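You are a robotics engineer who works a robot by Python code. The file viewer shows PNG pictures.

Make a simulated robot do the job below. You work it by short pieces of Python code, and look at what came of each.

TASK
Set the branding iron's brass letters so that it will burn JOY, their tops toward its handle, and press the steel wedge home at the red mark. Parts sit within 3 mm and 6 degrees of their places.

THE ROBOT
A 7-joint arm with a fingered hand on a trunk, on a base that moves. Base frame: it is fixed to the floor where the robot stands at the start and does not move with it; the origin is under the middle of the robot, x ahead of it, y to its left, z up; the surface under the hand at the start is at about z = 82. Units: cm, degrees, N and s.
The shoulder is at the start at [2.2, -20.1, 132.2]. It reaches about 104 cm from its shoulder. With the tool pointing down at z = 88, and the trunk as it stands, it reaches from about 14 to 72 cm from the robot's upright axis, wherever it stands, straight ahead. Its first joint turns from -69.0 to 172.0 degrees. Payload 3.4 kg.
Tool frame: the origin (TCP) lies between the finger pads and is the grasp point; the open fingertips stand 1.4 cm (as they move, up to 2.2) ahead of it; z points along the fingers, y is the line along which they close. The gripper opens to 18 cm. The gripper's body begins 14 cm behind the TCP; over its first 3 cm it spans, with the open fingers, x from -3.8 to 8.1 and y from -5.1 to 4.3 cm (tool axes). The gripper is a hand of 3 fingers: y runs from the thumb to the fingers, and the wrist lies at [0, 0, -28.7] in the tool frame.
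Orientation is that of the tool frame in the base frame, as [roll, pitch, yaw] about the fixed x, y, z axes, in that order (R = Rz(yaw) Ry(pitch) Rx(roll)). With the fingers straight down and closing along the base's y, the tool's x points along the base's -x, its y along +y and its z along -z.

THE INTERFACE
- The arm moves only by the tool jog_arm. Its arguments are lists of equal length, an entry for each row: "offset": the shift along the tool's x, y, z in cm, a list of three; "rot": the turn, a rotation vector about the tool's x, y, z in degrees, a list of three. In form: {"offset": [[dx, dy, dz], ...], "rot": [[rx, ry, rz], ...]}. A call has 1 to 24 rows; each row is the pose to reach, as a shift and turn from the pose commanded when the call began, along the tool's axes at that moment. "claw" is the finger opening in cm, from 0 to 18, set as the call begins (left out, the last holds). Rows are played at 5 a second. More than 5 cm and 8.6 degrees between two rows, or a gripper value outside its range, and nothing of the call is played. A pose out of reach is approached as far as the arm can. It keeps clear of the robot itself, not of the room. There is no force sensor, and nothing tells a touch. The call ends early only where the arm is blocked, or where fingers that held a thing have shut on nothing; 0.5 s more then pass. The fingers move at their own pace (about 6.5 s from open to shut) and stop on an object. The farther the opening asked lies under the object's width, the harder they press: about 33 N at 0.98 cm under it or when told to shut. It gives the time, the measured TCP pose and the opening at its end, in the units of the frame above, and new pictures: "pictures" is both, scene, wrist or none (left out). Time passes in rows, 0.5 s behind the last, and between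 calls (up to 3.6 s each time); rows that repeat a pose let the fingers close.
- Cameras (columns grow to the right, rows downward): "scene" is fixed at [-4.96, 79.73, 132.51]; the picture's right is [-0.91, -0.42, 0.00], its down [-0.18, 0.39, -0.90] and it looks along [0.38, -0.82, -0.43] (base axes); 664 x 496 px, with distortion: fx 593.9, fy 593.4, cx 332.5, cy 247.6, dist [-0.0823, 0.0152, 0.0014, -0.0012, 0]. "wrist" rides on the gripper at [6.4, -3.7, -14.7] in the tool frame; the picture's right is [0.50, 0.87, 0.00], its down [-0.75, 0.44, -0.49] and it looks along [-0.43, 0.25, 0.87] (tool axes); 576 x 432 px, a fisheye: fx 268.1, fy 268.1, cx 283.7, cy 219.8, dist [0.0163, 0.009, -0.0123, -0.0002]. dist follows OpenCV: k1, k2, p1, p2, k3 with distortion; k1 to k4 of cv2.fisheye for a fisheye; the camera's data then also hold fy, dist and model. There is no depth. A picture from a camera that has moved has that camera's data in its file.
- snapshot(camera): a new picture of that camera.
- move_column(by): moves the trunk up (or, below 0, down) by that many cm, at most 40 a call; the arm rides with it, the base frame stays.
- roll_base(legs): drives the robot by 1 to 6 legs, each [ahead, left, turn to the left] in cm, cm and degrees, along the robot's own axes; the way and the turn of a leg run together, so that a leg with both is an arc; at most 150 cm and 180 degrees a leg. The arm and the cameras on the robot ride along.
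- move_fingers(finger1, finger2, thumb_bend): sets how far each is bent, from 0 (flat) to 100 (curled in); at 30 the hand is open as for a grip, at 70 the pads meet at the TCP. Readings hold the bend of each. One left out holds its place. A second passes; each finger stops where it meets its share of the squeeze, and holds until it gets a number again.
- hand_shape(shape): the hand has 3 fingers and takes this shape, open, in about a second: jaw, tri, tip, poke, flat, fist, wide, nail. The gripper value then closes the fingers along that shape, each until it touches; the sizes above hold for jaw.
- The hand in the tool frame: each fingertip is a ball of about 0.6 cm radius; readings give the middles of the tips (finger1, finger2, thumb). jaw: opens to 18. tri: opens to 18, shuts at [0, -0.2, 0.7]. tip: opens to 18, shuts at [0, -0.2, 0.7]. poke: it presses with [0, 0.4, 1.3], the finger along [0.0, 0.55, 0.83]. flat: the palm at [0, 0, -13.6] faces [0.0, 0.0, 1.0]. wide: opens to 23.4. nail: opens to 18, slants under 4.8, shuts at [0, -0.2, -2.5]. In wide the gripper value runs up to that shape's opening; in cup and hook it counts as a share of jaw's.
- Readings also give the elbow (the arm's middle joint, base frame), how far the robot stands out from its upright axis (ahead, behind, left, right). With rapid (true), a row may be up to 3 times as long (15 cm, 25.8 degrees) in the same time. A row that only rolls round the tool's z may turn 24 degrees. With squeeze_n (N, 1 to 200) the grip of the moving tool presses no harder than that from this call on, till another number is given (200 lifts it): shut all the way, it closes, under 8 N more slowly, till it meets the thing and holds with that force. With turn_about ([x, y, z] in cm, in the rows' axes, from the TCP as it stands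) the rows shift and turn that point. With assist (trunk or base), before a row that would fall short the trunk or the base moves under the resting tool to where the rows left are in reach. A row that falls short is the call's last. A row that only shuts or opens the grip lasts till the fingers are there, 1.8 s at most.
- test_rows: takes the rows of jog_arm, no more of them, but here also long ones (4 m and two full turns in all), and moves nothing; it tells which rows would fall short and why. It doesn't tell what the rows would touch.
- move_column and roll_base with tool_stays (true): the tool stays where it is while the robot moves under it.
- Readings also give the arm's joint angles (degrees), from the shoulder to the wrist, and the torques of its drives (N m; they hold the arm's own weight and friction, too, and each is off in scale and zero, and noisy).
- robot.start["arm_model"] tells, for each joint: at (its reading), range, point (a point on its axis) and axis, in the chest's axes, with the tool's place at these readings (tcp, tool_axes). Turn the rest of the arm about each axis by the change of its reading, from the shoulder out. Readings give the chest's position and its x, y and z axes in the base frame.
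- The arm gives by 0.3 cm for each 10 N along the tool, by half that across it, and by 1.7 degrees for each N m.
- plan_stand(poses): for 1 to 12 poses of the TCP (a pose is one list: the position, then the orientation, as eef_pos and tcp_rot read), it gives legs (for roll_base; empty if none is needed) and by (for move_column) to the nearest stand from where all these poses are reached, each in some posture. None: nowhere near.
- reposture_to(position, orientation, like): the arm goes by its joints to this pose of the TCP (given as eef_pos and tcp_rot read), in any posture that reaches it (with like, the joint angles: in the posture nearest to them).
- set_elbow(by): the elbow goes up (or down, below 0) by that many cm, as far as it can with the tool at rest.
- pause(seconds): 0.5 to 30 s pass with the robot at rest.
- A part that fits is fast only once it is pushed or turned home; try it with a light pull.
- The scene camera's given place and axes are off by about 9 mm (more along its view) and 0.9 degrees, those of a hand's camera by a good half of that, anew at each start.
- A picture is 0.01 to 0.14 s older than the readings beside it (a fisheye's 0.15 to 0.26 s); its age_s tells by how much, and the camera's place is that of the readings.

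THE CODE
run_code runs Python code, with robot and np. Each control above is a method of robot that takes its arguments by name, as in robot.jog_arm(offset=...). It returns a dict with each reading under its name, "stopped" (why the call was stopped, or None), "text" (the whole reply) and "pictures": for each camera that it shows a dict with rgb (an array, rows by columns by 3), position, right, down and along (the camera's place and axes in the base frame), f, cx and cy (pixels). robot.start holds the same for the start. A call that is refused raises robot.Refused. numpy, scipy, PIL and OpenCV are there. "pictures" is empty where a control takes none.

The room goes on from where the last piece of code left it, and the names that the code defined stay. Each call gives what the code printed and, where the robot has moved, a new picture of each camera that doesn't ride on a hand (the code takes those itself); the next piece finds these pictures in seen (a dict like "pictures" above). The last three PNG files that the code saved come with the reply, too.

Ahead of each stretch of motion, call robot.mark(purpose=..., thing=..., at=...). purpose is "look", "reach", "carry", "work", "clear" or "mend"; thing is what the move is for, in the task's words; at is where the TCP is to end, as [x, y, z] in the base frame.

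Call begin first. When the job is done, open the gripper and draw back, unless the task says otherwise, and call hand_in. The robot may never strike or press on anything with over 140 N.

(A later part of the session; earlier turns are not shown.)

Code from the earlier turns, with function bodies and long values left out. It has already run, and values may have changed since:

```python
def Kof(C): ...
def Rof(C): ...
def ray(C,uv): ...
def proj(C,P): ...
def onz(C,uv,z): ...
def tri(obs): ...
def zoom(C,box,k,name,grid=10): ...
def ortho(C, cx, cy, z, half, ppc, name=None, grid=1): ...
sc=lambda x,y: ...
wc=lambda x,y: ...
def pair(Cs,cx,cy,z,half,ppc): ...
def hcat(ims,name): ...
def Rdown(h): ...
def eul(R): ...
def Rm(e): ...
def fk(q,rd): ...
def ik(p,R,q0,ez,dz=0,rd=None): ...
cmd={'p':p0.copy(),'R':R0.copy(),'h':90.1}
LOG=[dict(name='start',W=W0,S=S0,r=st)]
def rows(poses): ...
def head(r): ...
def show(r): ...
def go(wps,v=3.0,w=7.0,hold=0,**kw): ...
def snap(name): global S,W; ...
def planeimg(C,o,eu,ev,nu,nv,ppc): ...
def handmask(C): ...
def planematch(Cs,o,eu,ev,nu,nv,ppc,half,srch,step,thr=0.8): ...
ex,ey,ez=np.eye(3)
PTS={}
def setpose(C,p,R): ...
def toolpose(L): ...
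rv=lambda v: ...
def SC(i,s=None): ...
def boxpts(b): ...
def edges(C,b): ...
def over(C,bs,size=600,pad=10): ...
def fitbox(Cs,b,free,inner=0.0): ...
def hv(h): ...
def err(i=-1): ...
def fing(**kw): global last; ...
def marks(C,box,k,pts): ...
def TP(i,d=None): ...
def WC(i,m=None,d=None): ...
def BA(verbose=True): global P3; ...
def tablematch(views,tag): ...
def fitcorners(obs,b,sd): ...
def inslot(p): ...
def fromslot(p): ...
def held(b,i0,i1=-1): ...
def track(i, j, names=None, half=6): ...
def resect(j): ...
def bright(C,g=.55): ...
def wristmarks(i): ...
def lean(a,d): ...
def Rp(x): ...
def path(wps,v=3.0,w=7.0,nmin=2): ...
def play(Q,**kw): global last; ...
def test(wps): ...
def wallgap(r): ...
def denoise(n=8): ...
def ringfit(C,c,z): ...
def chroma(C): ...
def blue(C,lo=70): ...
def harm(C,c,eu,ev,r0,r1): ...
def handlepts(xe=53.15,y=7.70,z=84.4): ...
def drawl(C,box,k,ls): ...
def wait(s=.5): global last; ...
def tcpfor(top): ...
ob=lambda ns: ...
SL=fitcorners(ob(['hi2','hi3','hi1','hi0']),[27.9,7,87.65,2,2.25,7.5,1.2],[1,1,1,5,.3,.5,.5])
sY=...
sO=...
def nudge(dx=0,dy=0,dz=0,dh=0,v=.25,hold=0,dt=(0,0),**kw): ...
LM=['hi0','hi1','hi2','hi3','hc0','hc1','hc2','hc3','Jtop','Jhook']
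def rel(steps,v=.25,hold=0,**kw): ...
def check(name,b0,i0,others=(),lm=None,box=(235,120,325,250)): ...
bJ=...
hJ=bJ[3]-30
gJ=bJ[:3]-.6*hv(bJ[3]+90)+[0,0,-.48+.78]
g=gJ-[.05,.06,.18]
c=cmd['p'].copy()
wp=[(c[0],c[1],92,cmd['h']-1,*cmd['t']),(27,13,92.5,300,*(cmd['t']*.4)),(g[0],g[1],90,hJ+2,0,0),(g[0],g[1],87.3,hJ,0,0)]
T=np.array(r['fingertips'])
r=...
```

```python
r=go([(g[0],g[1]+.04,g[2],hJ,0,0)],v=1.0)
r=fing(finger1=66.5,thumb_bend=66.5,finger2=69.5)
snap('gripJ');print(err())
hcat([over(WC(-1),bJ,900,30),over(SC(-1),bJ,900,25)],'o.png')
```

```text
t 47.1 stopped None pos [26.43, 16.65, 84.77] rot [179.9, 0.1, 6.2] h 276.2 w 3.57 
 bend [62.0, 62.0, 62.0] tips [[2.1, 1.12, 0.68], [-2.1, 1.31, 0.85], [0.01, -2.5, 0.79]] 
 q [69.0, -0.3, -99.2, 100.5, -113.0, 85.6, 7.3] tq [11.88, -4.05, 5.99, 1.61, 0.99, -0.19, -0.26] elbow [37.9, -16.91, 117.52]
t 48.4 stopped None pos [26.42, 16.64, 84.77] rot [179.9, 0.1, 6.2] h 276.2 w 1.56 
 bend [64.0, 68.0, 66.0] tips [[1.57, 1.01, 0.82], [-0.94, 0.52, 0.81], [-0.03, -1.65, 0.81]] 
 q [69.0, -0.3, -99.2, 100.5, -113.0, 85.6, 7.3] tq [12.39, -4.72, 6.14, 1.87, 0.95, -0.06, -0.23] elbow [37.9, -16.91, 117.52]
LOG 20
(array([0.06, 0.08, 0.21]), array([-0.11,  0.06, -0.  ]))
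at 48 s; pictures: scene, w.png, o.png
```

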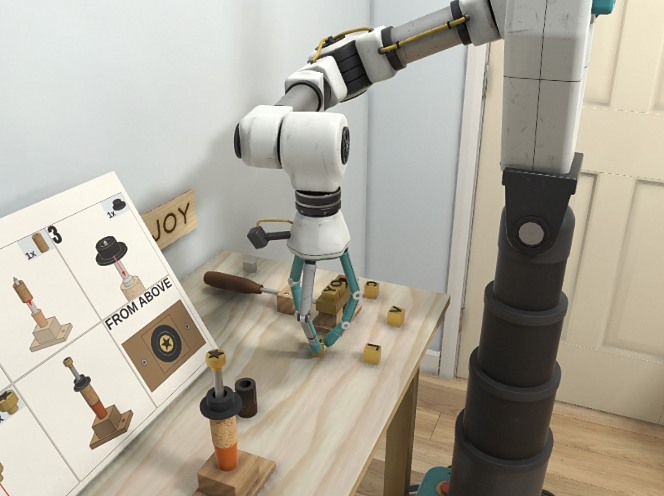

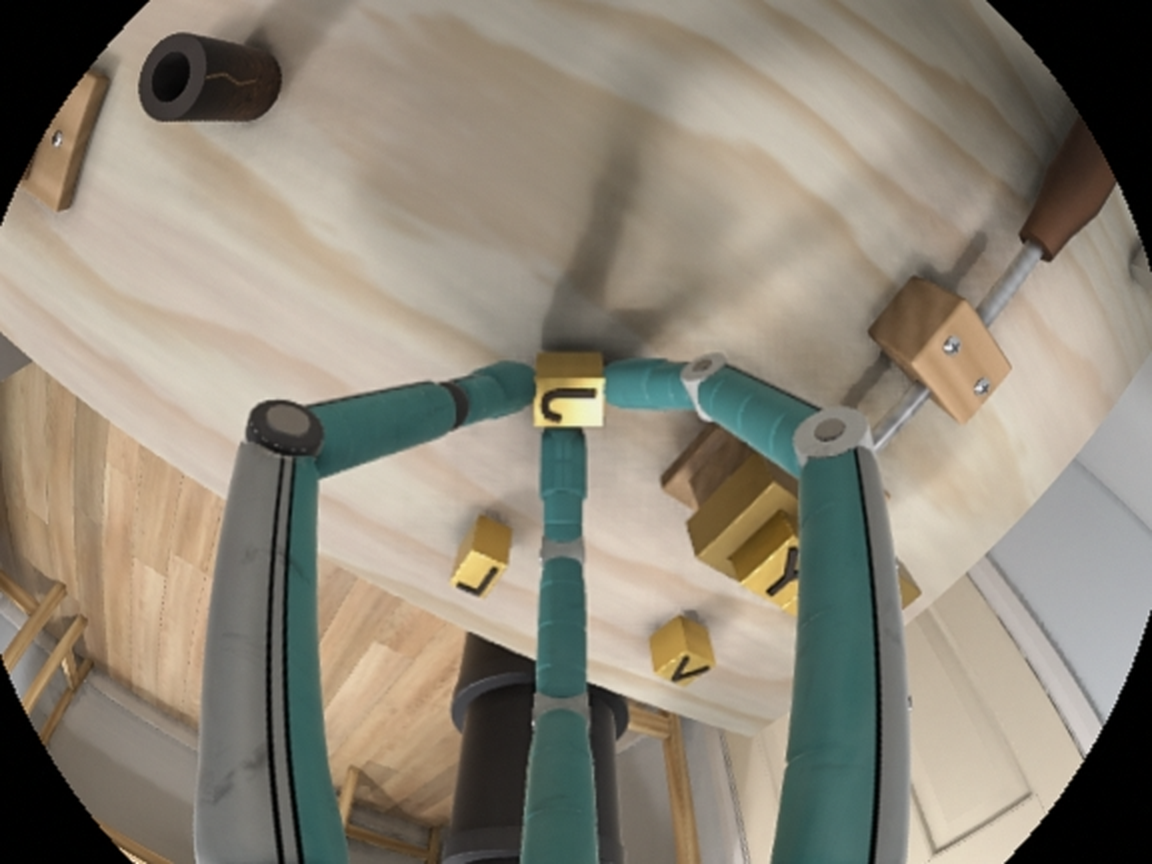

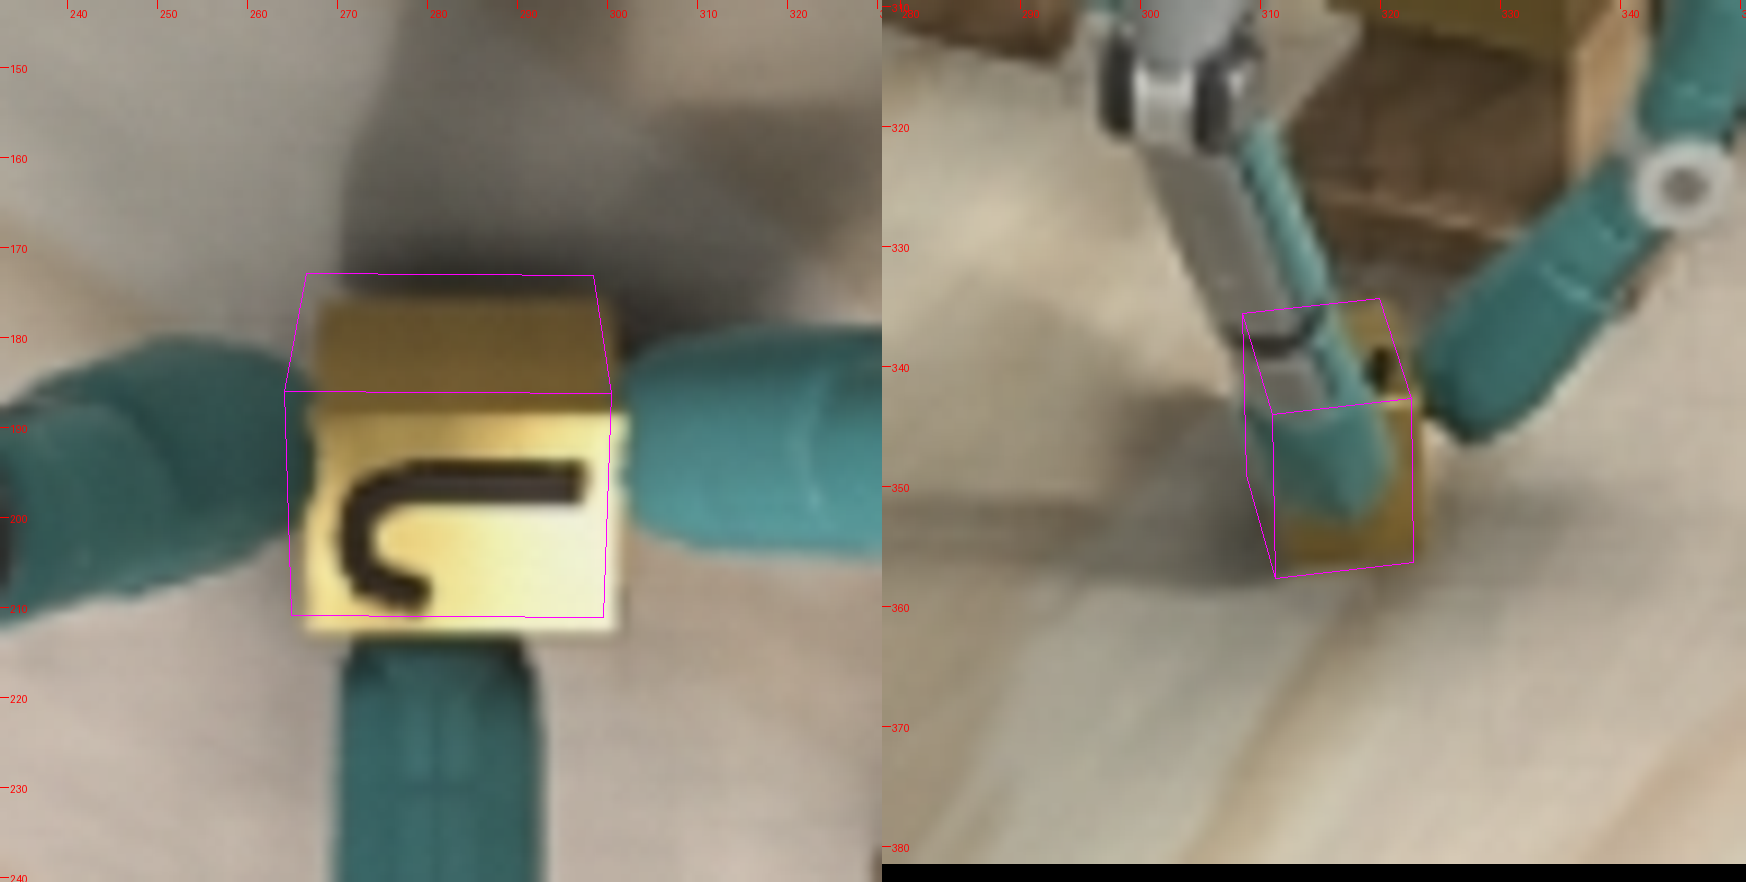

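```python
hJb=fitcorners([(WC(20),{0:(302.5,188.3),1:(266,188.7),2:(266.3,212.8),3:(301.3,212.8),4:(300.5,175.5),5:(267.8,175.7)})],np.r_[bJ,0,0],[1,1,.03,5,.02,.1,.03,2,2]);print(hJb)
p,R=TP(20);dh=SL[3]+360-hJb[3]
tcpfor=lambda top: np.array(top)+rv([0,0,dh])@(p-hJb[:3])
hS=hJ+dh
gs=tcpfor(fromslot([0,-1.9,2.4+.5]))-[.08,.04,.22];print(gs,hS)
robot.mark(purpose='carry',thing='brass letter J',at=[float(x) for x in tcpfor(fromslot([0,-1.35,1.4])).round(1)])
c=cmd['p'].copy()
wp=[(c[0],c[1],88,hJ+1),(c[0]+.2,c[1]-1.5,92.3,hJ+12),(27.2,9.5,93.6,hS-14),(gs[0],gs[1]+.2,92.8,hS),(*gs,hS)]
if test(wp):
    r=go(wp,v=1.7,hold=2)
    b=check('Jover',hJb,20,[sY],box=(235,85,325,225))
```

```text
res [-0.2  0.2 -0.1 -0.2  0.3 -0.   0.1  0.1 -0.4  0.1  0.3 -0.2]
[ 26.81  16.74  84.54 306.51   2.2    1.66   2.4   -0.39   0.56]
[27.77  4.61 90.63] 331.49805738759846
every row is in reach
fingertips at the last pose, as now bent (base frame): [[29.4, 5.6, 89.9], [27.8, 3.6, 89.9], [26.4, 5.4, 89.9]]
t 51.9 stopped None pos [27.87, 4.57, 90.83] rot [180.0, 0.1, 61.4] h 331.4 w 1.56 
 bend [64.0, 68.0, 66.0] tips [[1.69, 0.91, 0.76], [-0.73, 0.43, 0.7], [0.01, -1.57, 0.65]] 
 q [79.3, 17.2, -100.1, 118.8, -106.0, 83.9, -48.0] tq [12.42, -0.48, 6.04, 0.72, 1.13, -0.2, -0.31] elbow [39.11, -28.47, 123.98]
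LOG 21
hc0 [0.06 0.  ] 0.99; 
d 21 [-0.02 -0.    0.   -0.    0.   -0.    0.04 -0.04  0.03] 1
[27.84  4.66 90.8 ] [27.77  4.61 90.63]
[[ 1.06 -1.08  0.44]
 [-1.14 -1.08  0.46]
 [-1.14 -2.73  0.47]
 [ 1.06 -2.73  0.45]]
at 52 s; pictures: scene, w.png, o.png, s.png
```

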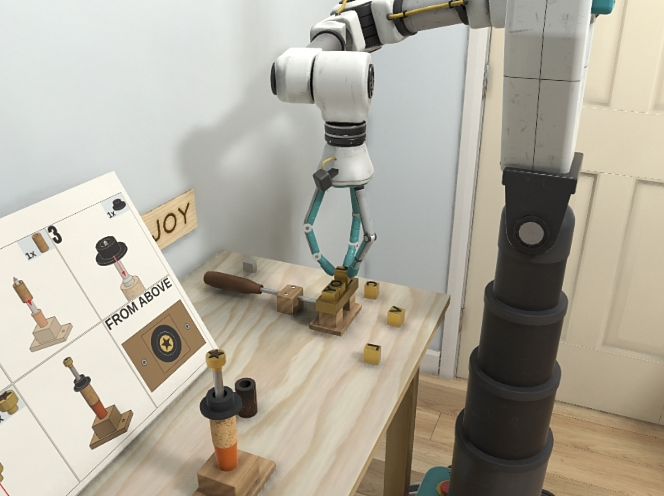

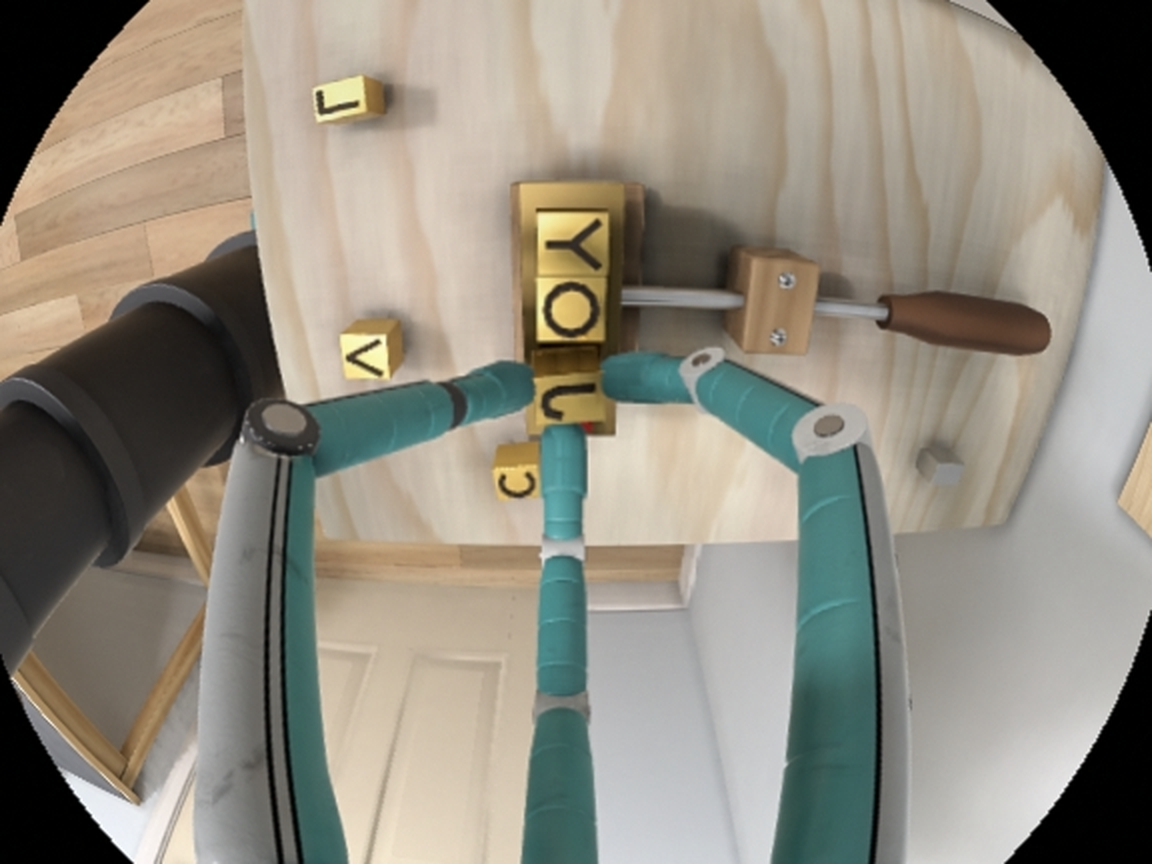

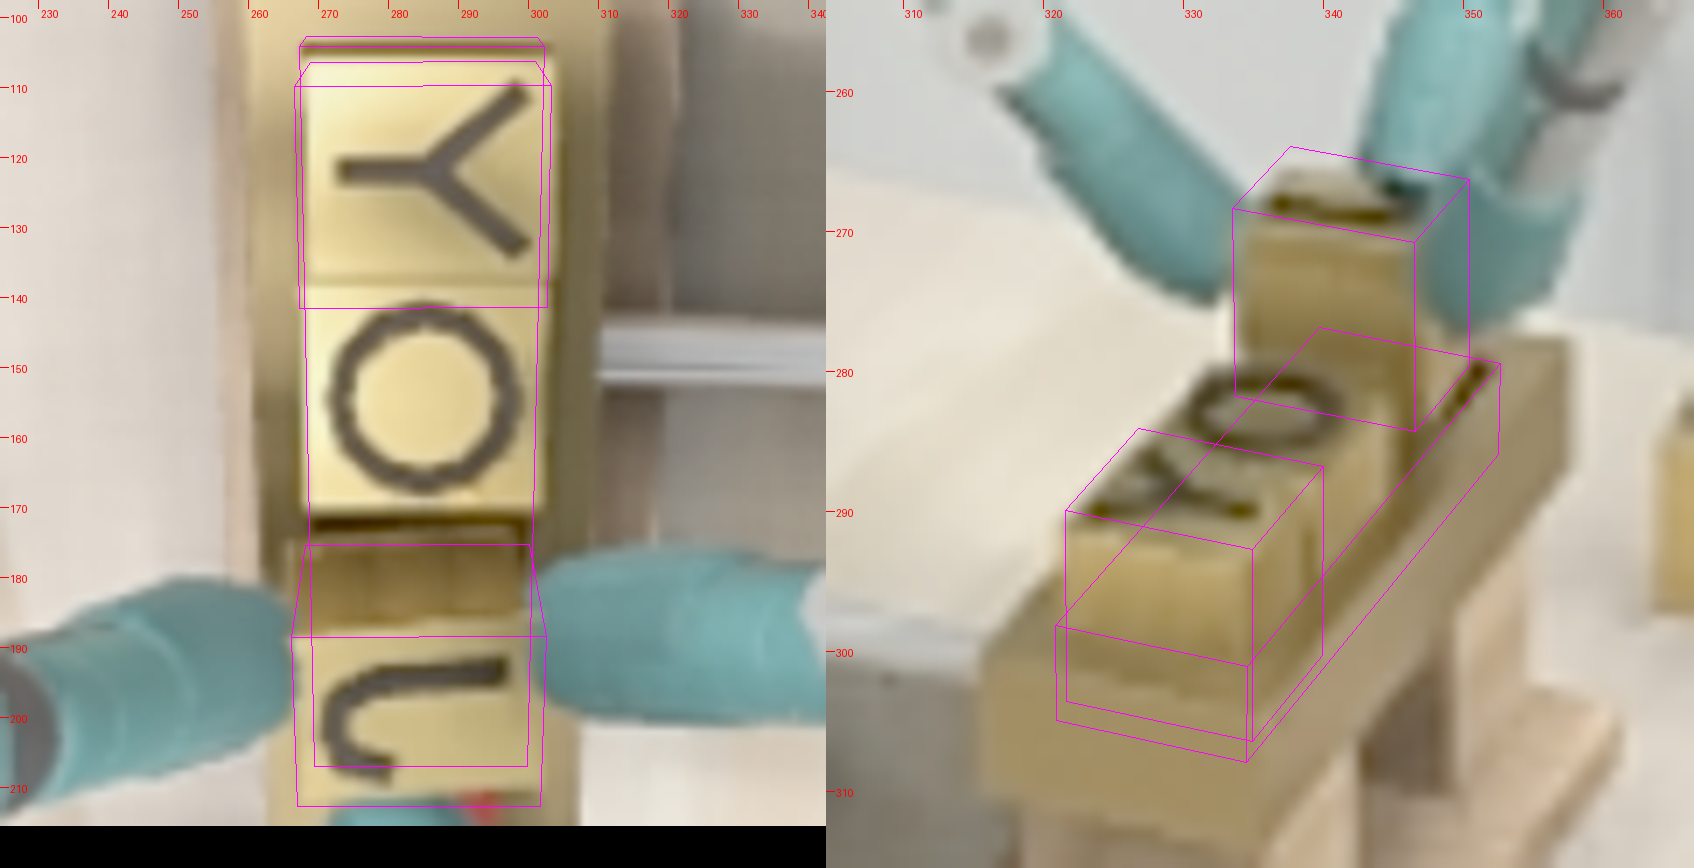

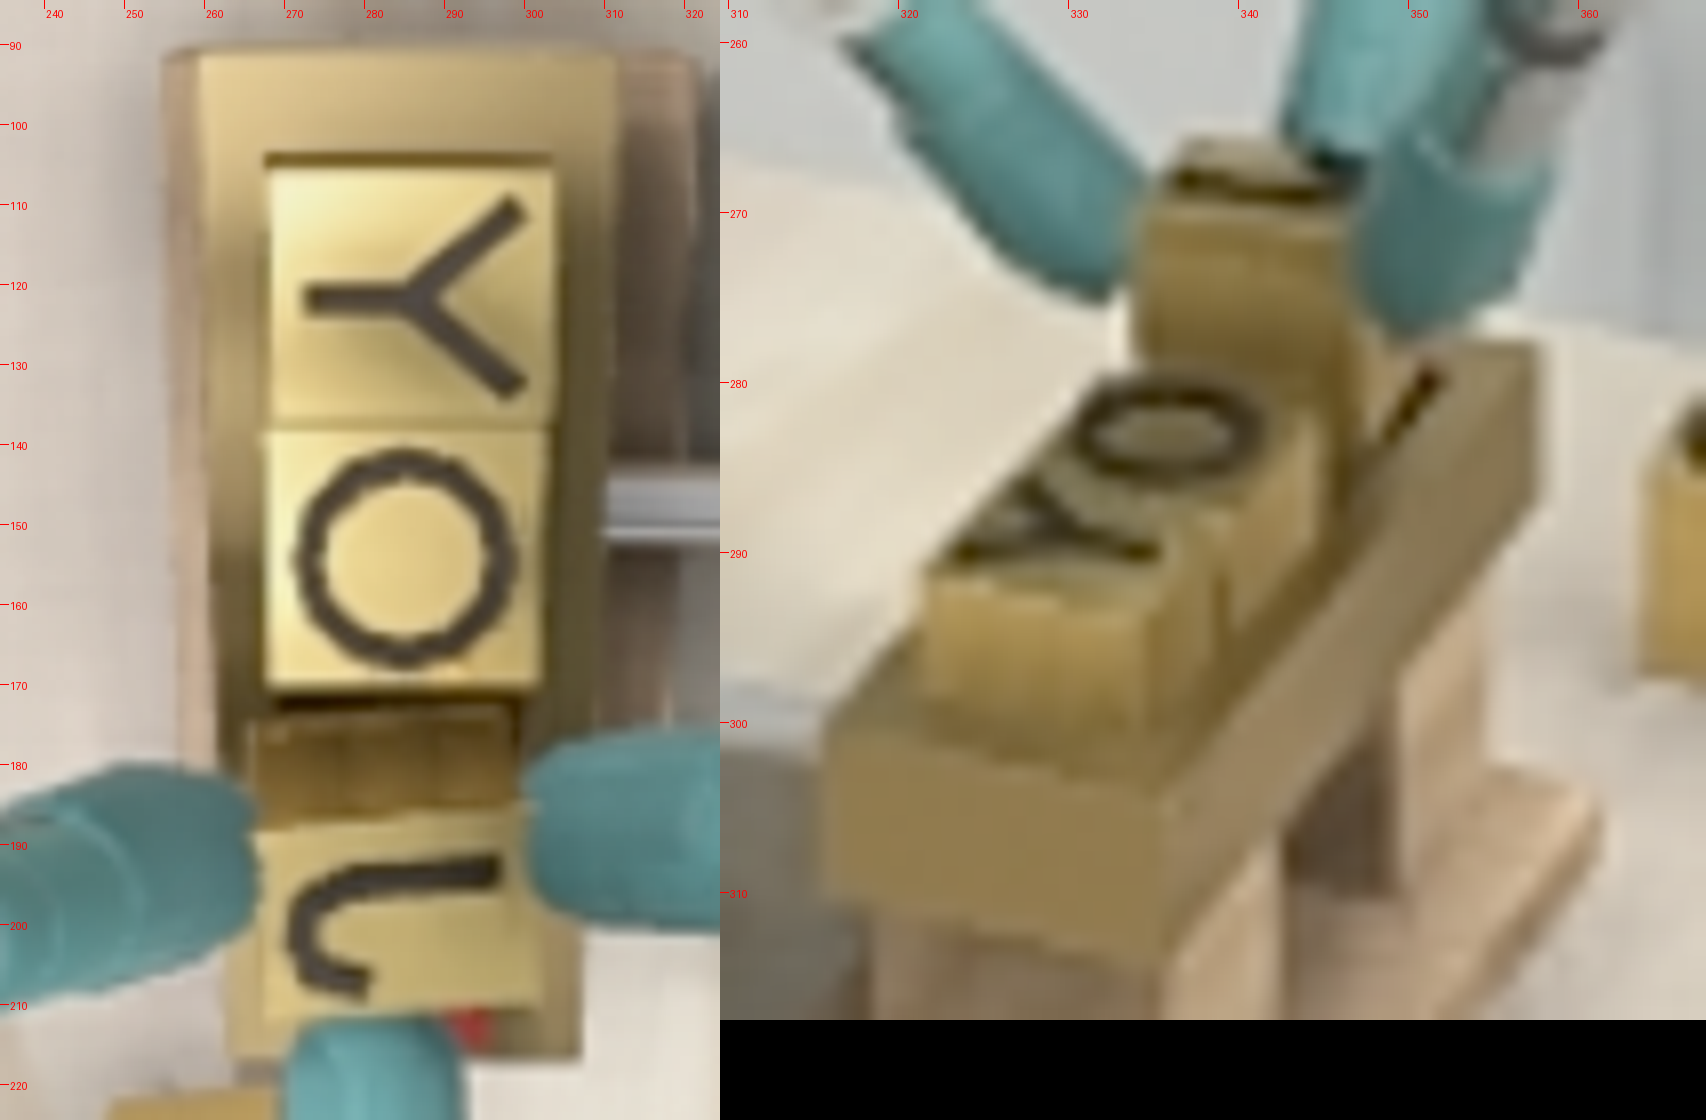

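```python
for n,uv in {'hc3':(259.2,91.3),'hc2':(311.7,91.5),'hi3':(267.4,103.4),'hi2':(303.5,103.4),'hc1':(263,216.7),'hc0':(307.2,217)}.items(): PTS[n][21]=uv
resect(21);print([ (proj(WC(21),P3[n])-PTS[n][21]).round(1) for n in ['hc3','hc2','hi3','hi2','hc1','hc0']])
sJ=fitcorners([(WC(21),{0:(301.8,185.3),1:(265.7,188.3),2:(267.5,212.3),3:(301.8,210),4:(297.8,172.8),5:(265.5,174.5)})],held(hJb,20,21),[1,1,.08,8,.02,.05,.03,4,4]);print(sJ)
print(np.array([inslot(p) for p in boxpts(sJ)]))
sO2=fitcorners([(WC(21),{0:(303.3,138),1:(267.5,138.2),2:(267.6,170.5),3:(302,170.5)})],[27.9,7.5,88.94,1.7,2.2,2.2,2.4],[1,1,.03,5,.2,.2,.1]);print(sO2,np.array([inslot(p) for p in boxpts(sO2)])[:4])
sY2=fitcorners([(WC(21),{0:(304,105.6),1:(268,105.5),2:(268.4,137),3:(304,137)})],[27.9,9.5,88.94,1.7,2.2,2.0,2.4],[1,1,.03,5,.2,.2,.1]);print(sY2,np.array([inslot(p) for p in boxpts(sY2)])[:4])
harm(WC(21),sO2[:3]+[0,0,.08],ex,ey,.35,1.0)
hcat([over(bright(WC(21)),[sJ],900,8),zoom(bright(LOG[21]['W'],.7),(255,162,313,220),15,None)],'o.png')
```

```text
d 21 [-0.04 -0.02  0.01  0.    0.01  0.02  0.07 -0.1  -0.01] 6
[array([-0.4, -0.3]), array([ 0.2, -0.3]), array([0.4, 0.6]), array([-0.5,  0.3]), array([-0.2, -0. ]), array([ 0.3, -0.1])]
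 res [-0.   0.4 -0.2 -0.3 -0.1 -0.   0.3 -0.  -0.2 -0.1  0.1  0.1]
[ 27.94   5.16  90.48 364.36   2.2    1.66   2.39  -0.08   3.6 ]
[[ 1.   -0.92  2.79]
 [-1.19 -1.02  2.93]
 [-1.12 -2.68  2.92]
 [ 1.08 -2.58  2.78]
 [ 0.85 -0.92  0.4 ]
 [-1.34 -1.02  0.54]
 [-1.27 -2.68  0.53]
 [ 0.93 -2.58  0.39]]
 res [-0.2  0.2 -0.2 -0.2  0.2 -0.1  0.1  0.1]
[27.91  7.58 88.94  1.51  2.23  2.15  2.4 ] [[ 1.11  1.69  1.31]
 [-1.12  1.7   1.31]
 [-1.13 -0.45  1.31]
 [ 1.1  -0.46  1.31]]
 res [ 0.3 -0.1 -0.1  0.1  0.1  0.  -0.3 -0. ]
[27.9   9.72 88.94  2.08  2.18  1.98  2.4 ] [[ 1.13  3.75  1.31]
 [-1.06  3.73  1.31]
 [-1.04  1.76  1.31]
 [ 1.14  1.77  1.31]]
[27.91  7.6  89.02] r 0.7671067570939516
[(2, np.float64(8.0), 81.6), (3, np.float64(2.8), 108.4), (4, np.float64(2.6), 80.6), (5, np.float64(3.1), 70.4), (6, np.float64(0.6), 30.8), (7, np.float64(2.8), 1.2), (8, np.float64(1.1), 32.5), (9, np.float64(2.2), 36.8), (10, np.float64(2.2), 10.5), (11, np.float64(1.8), 3.3), (12, np.float64(10.5), 2.2), (13, np.float64(0.5), 4.7), (14, np.float64(1.8), 15.7), (15, np.float64(0.6), 12.0), (16, np.float64(2.2), 3.3), (17, np.float64(0.1), 4.0), (18, np.float64(2.0), 1.9), (19, np.float64(1.2), 11.6), (20, np.float64(0.8), 15.1), (21, np.float64(0.8), 11.1)]
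at 52 s; pictures: o.png
```

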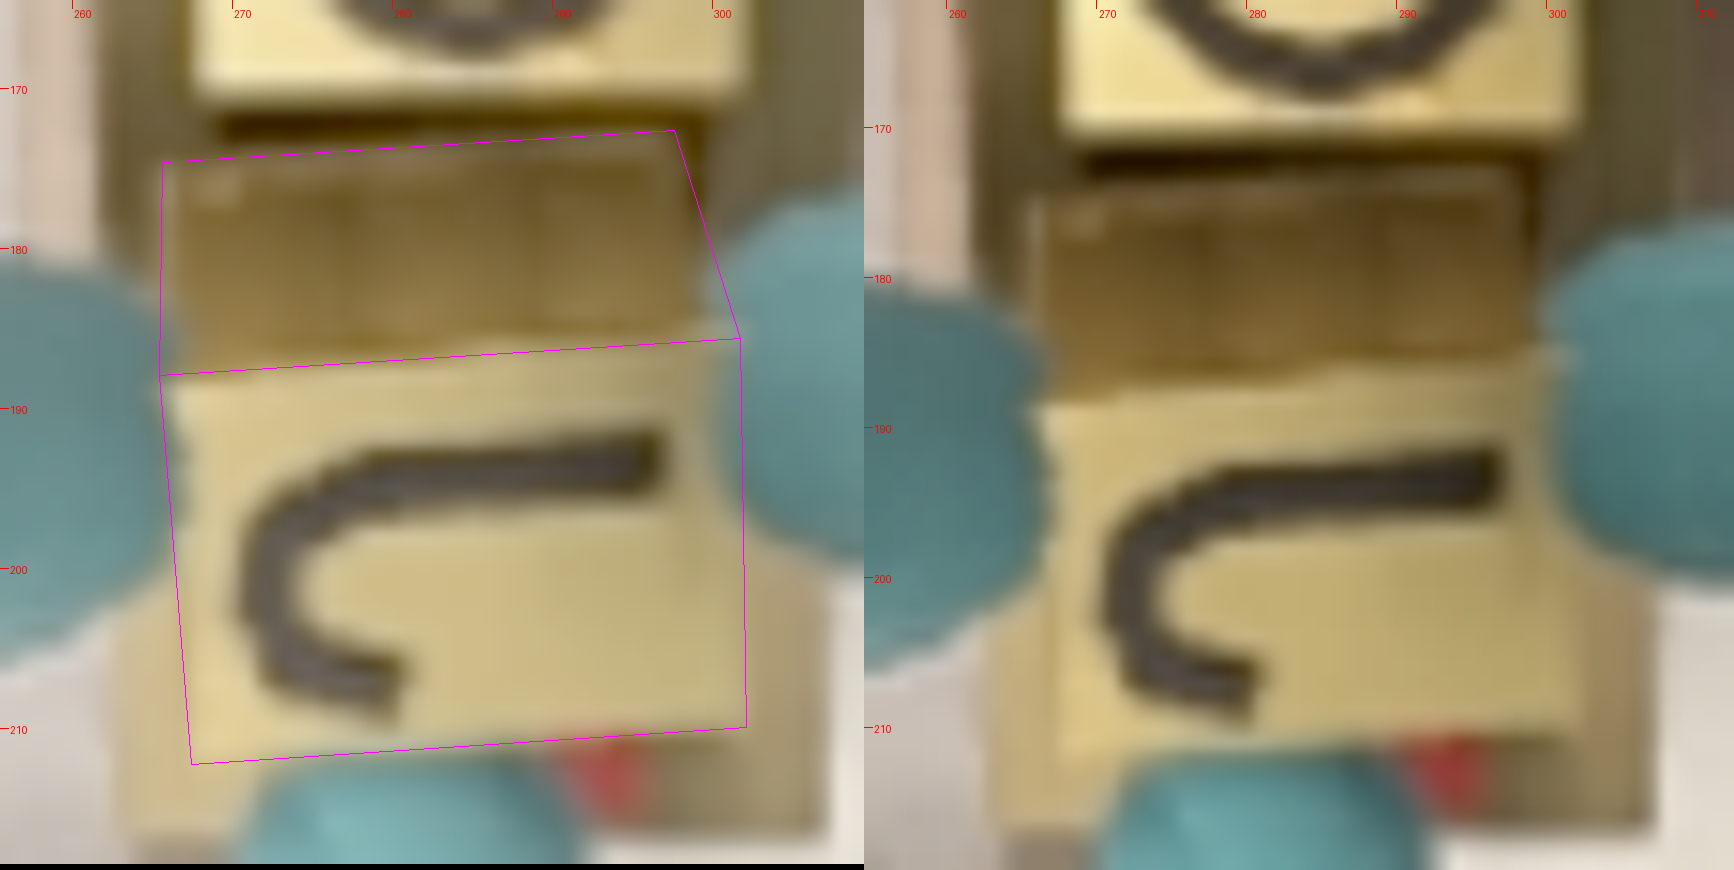

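```python
def boxR(b): return rv([b[7],b[8],0])@rv([0,0,b[3]]) if len(b)>7 else rv([0,0,b[3]])
def split(R,up):
    ax=np.cross(ez,up);s=np.linalg.norm(ax);t=ax/max(s,1e-12)*np.degrees(np.arcsin(s));return t[:2],rv(t).T@R
def held(b,i0,i1=-1):
    pa,Ra=TP(i0);pb,Rb=TP(i1);D=Rb@Ra.T;R=D@boxR(b);t,Z=split(R,R[:,2])
    return np.r_[pb+D@(np.array(b[:3])-pa),np.degrees(np.arctan2(Z[1,0],Z[0,0])),b[4:7],t]
def aim(b,i,foot):
    D=rv([0,0,SL[3]])@boxR(b).T;p,R=TP(i);f=boxpts(b)[4:].mean(0)
    pn=fromslot(foot)+D@(p-f);Rn=D@cmd['R'];t,Z=split(Rn,-Rn[:,2]);h=np.degrees(np.arctan2(Z[1,1],Z[0,1]));h+=360*round((cmd['h']-h)/360)
    return (*(cmd['p']+pn-p),h,*t)
PTS['Ys2']={21:(286.3,121.7)};P3['Ys2']=onz(WC(21),PTS['Ys2'][21],89.02)
for n,uv in {'scr2':(393,139.8),'scr1':(388.5,168.3)}.items():
    PTS[n+'b']={21:uv};P3[n+'b']=onz(WC(21),uv,P3[n][2])
LM=['hi2','hi3','hc0','hc1','hc2','hc3','Ys2','scr1b','scr2b'];REF=21
def check(name,b0,i0,others=(),lm=None,box=(235,85,325,225)):
    snap(name);denoise(4);i=len(LOG)-1
    track(REF,i,lm or LM);resect(i)
    b=held(b0,i0,i);print(TP(i)[0],cmd['p'],b);print(np.array([inslot(p) for p in boxpts(b)])[4:])
    hcat([over(bright(WC(i)),[b],900,14),over(bright(SC(i)),[b,*others,SL],900)],'o.png')
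    hcat([zoom(bright(LOG[-1]['W'],.7),box,8,None),zoom(bright(LOG[-1]['S'],.7),(310,255,368,315),17,None)],'s.png');return b
a=aim(sJ,21,[0,-1.75,.25]);print(np.array(a))
r=go([a],v=.25,w=1.5,hold=2)
b=check('Jrim',sJ,21,[sO2])
```

```text
[ 27.78   4.67  90.41 328.9   -0.08  -3.6 ]
t 53.4 stopped None pos [27.88, 4.67, 90.46] rot [177.1, -1.7, 59.0] h 328.9 w 1.56 
 bend [64.0, 68.0, 66.0] tips [[1.69, 0.91, 0.76], [-0.73, 0.43, 0.7], [0.01, -1.57, 0.65]] 
 q [79.4, 16.1, -100.7, 120.7, -109.6, 85.1, -42.1] tq [12.65, -1.34, 5.94, 0.95, 1.1, -0.15, -0.26] elbow [39.27, -27.66, 124.55]
LOG 22
hi2 [-0.01 -0.01] 0.92; hi3 [-0.04 -0.05] 0.91; hc0 [-0.04 -0.03] 0.99; hc1 [-0.11 -0.05] 0.88; hc2 [-0.25 -0.04] 0.86; hc3 [-0.08 -0.04] 0.93; Ys2 [-0.06 -0.03] 0.98; 
d 22 [ 0.03  0.01  0.    0.01 -0.01 -0.   -0.05  0.1  -0.03] 7
[27.88  4.72 90.56] [27.78  4.67 90.41] [28.05  5.23 90.24  1.9   2.2   1.66  2.39  0.08  0.19]
[[ 1.15 -0.9   0.22]
 [-1.05 -0.9   0.22]
 [-1.05 -2.56  0.22]
 [ 1.15 -2.56  0.21]]
at 53 s; pictures: scene, w.png, o.png, s.png
```

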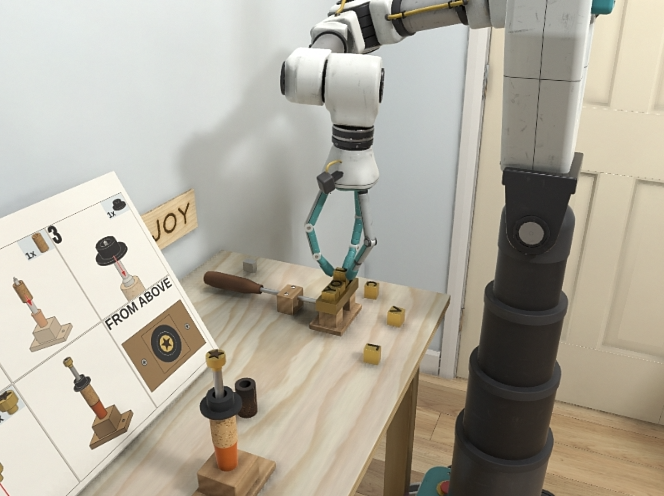

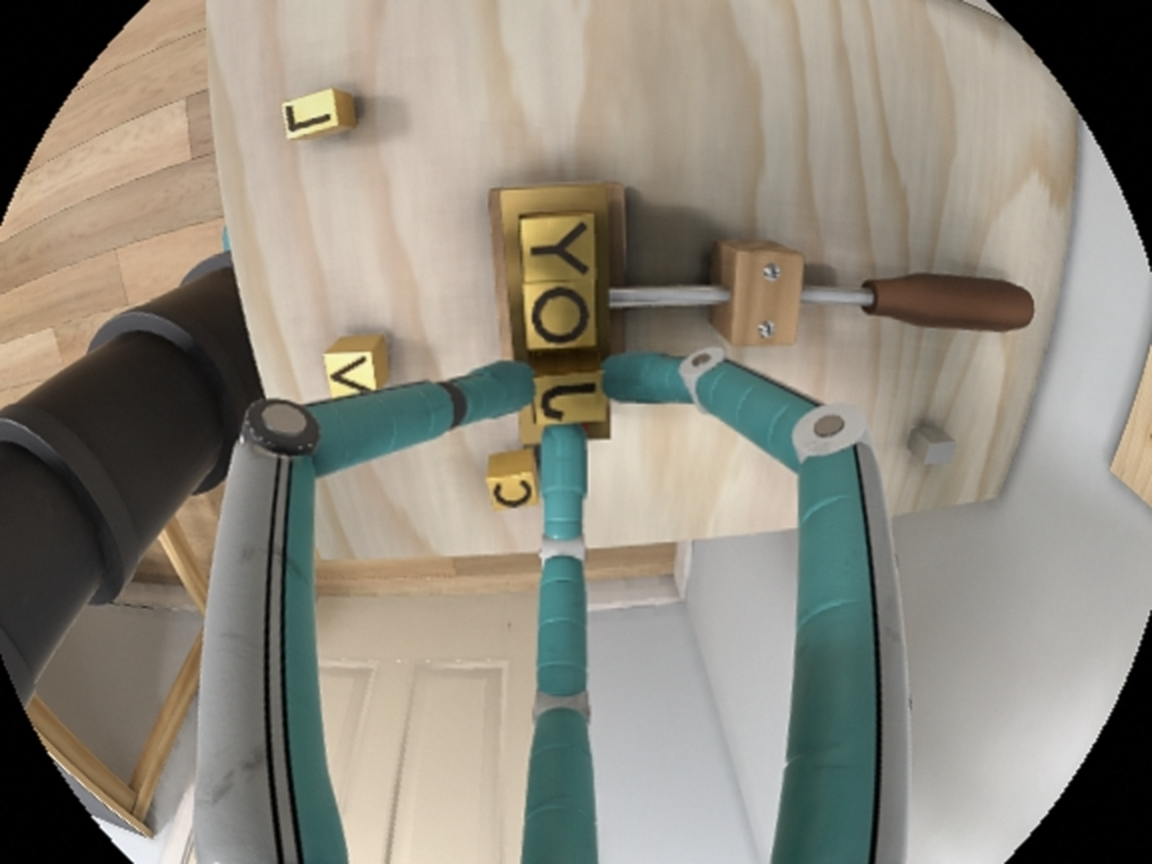

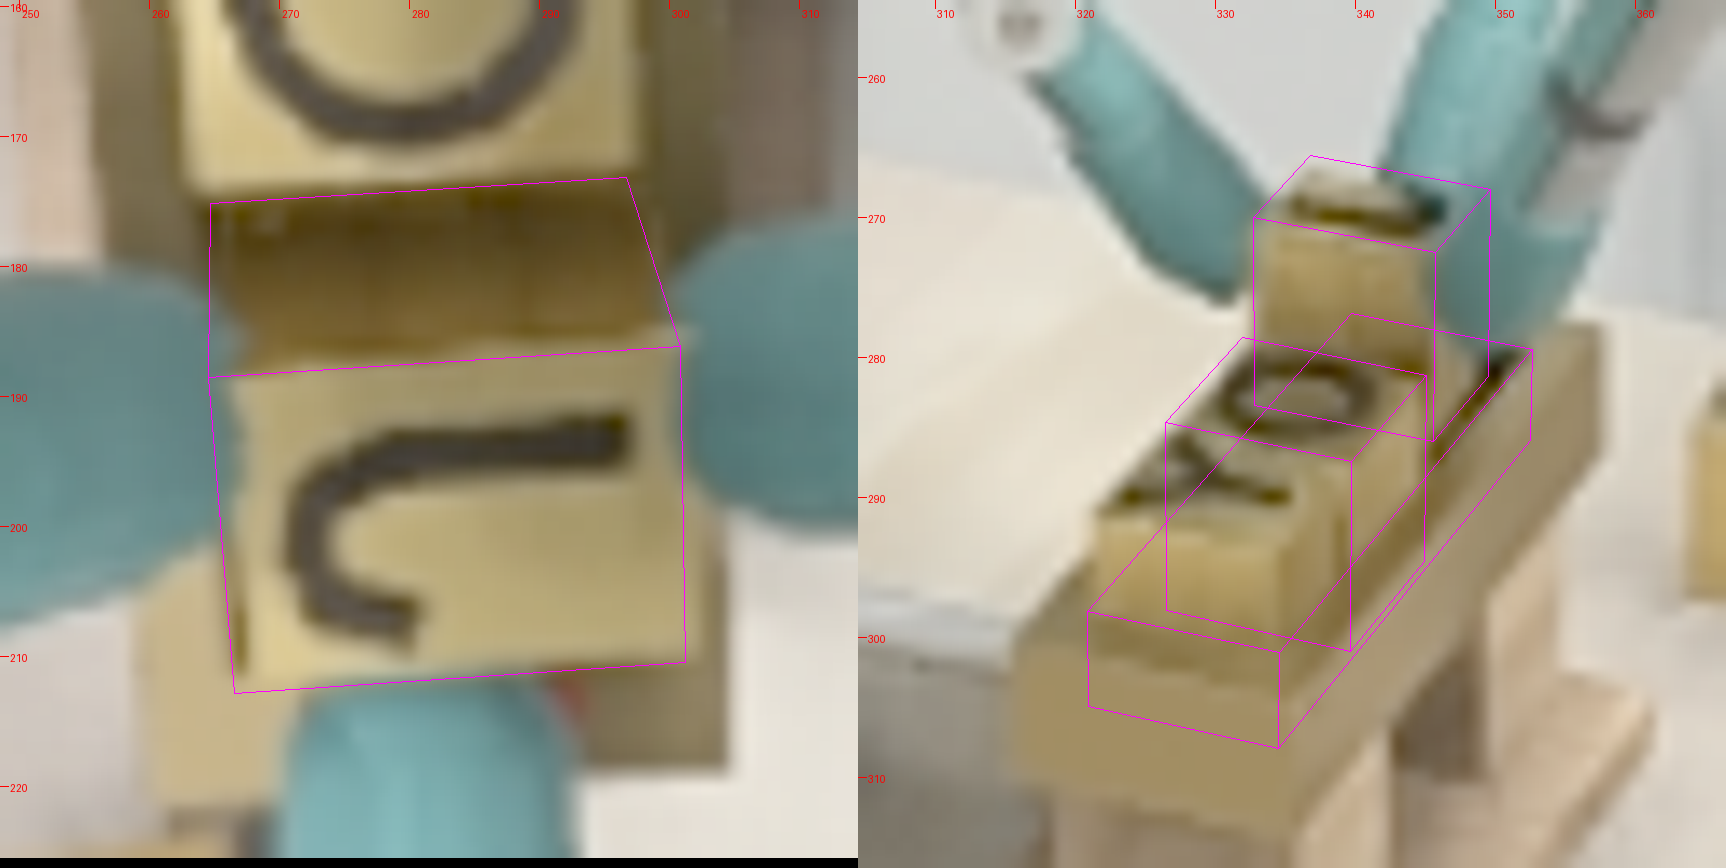

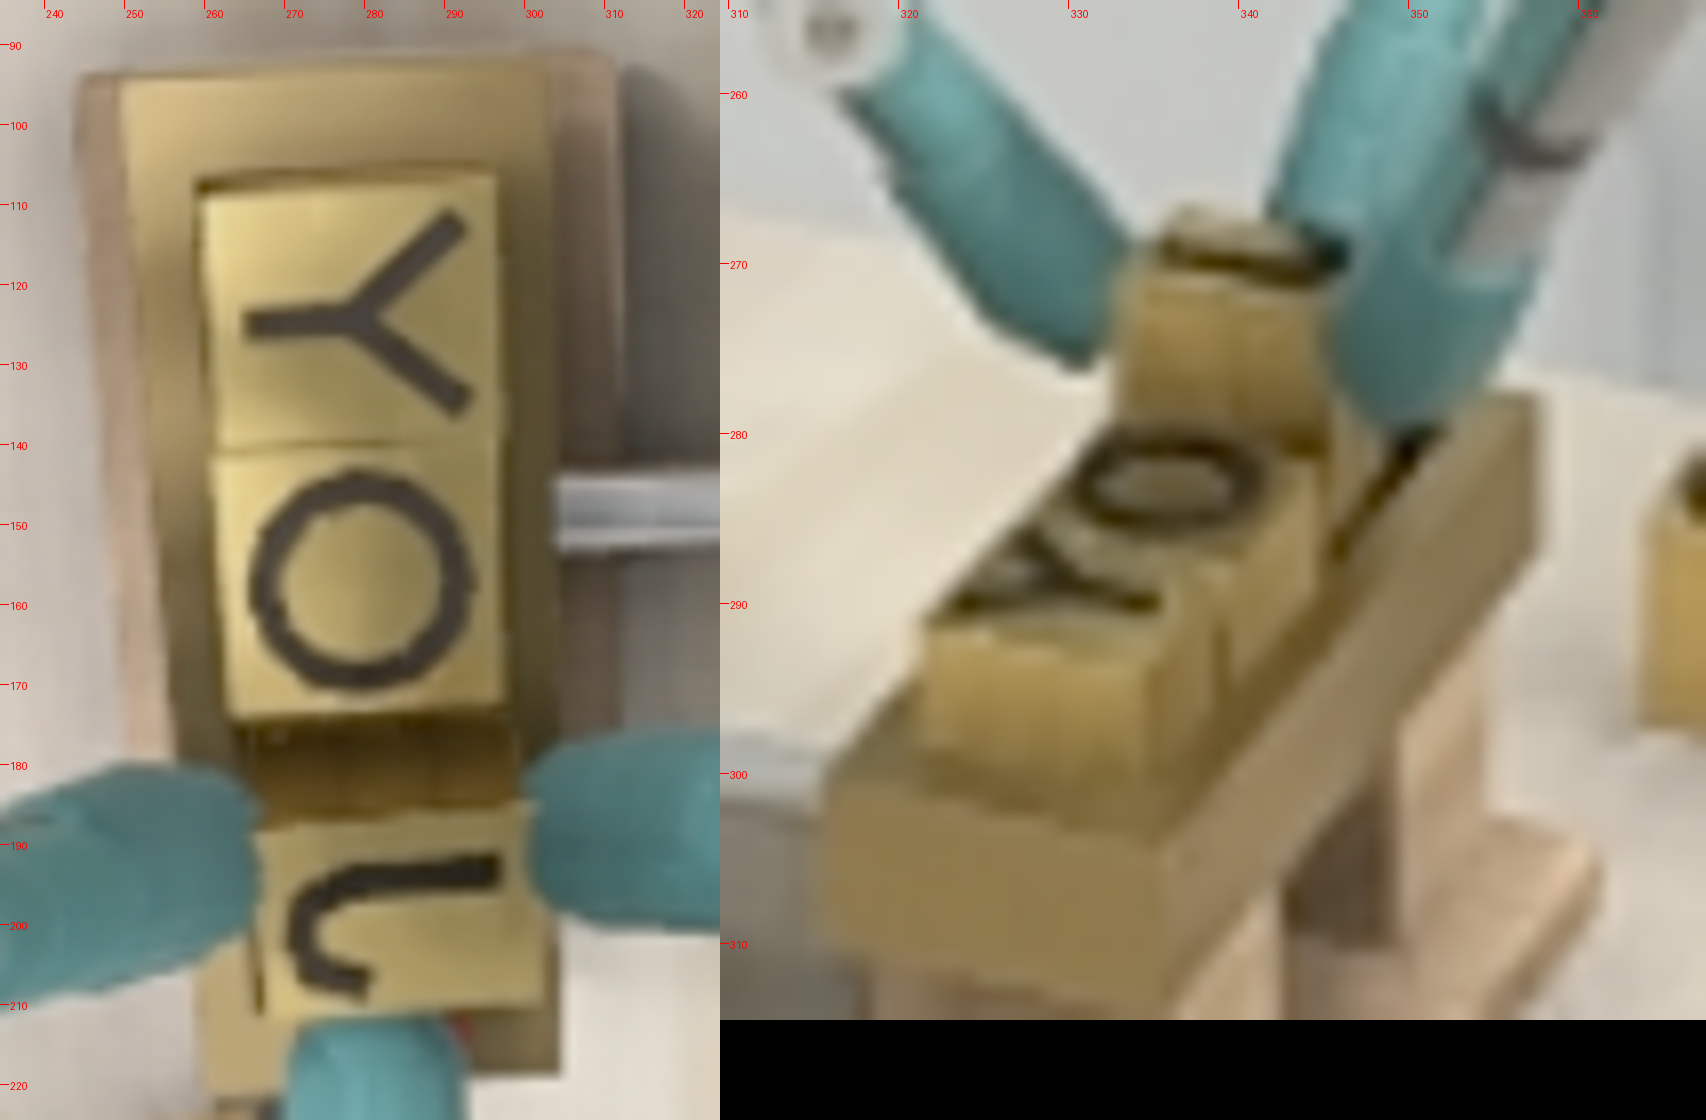

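```python
r=rel([(-.05,0,-.08),(-.05,0,-.55)],v=.14,hold=1)
b=check('Jin1',sJ,21,[sO2])
```

```text
t 55.2 stopped None pos [27.73, 4.93, 90.15] rot [177.2, -1.6, 58.9] h 328.8 w 1.56 
 bend [64.0, 68.0, 66.0] tips [[1.69, 0.91, 0.76], [-0.73, 0.43, 0.7], [0.01, -1.57, 0.65]] 
 q [78.9, 15.9, -101.1, 120.4, -110.1, 84.8, -42.1] tq [12.54, -0.25, 5.89, 0.82, 0.84, -0.11, -0.29] elbow [39.3, -27.65, 124.0]
LOG 23
hi2 [0.02 0.09] 0.87; hi3 [-0.01  0.05] 0.9; hc0 [-0.04  0.06] 0.99; hc1 [-0.05  0.09] 0.87; hc3 [-0.05  0.06] 0.92; Ys2 [-0.04  0.05] 0.98; 
d 23 [ 0.02 -0.03 -0.   -0.01  0.01  0.02 -0.07 -0.07 -0.07] 6
[27.77  4.86 90.11] [27.73  4.67 89.86] [27.93  5.37 89.78  1.81  2.2   1.66  2.39  0.06  0.31]
[[ 1.03 -0.76 -0.24]
 [-1.17 -0.76 -0.23]
 [-1.17 -2.42 -0.23]
 [ 1.03 -2.42 -0.24]]
at 55 s; pictures: scene, w.png, o.png, s.png
```

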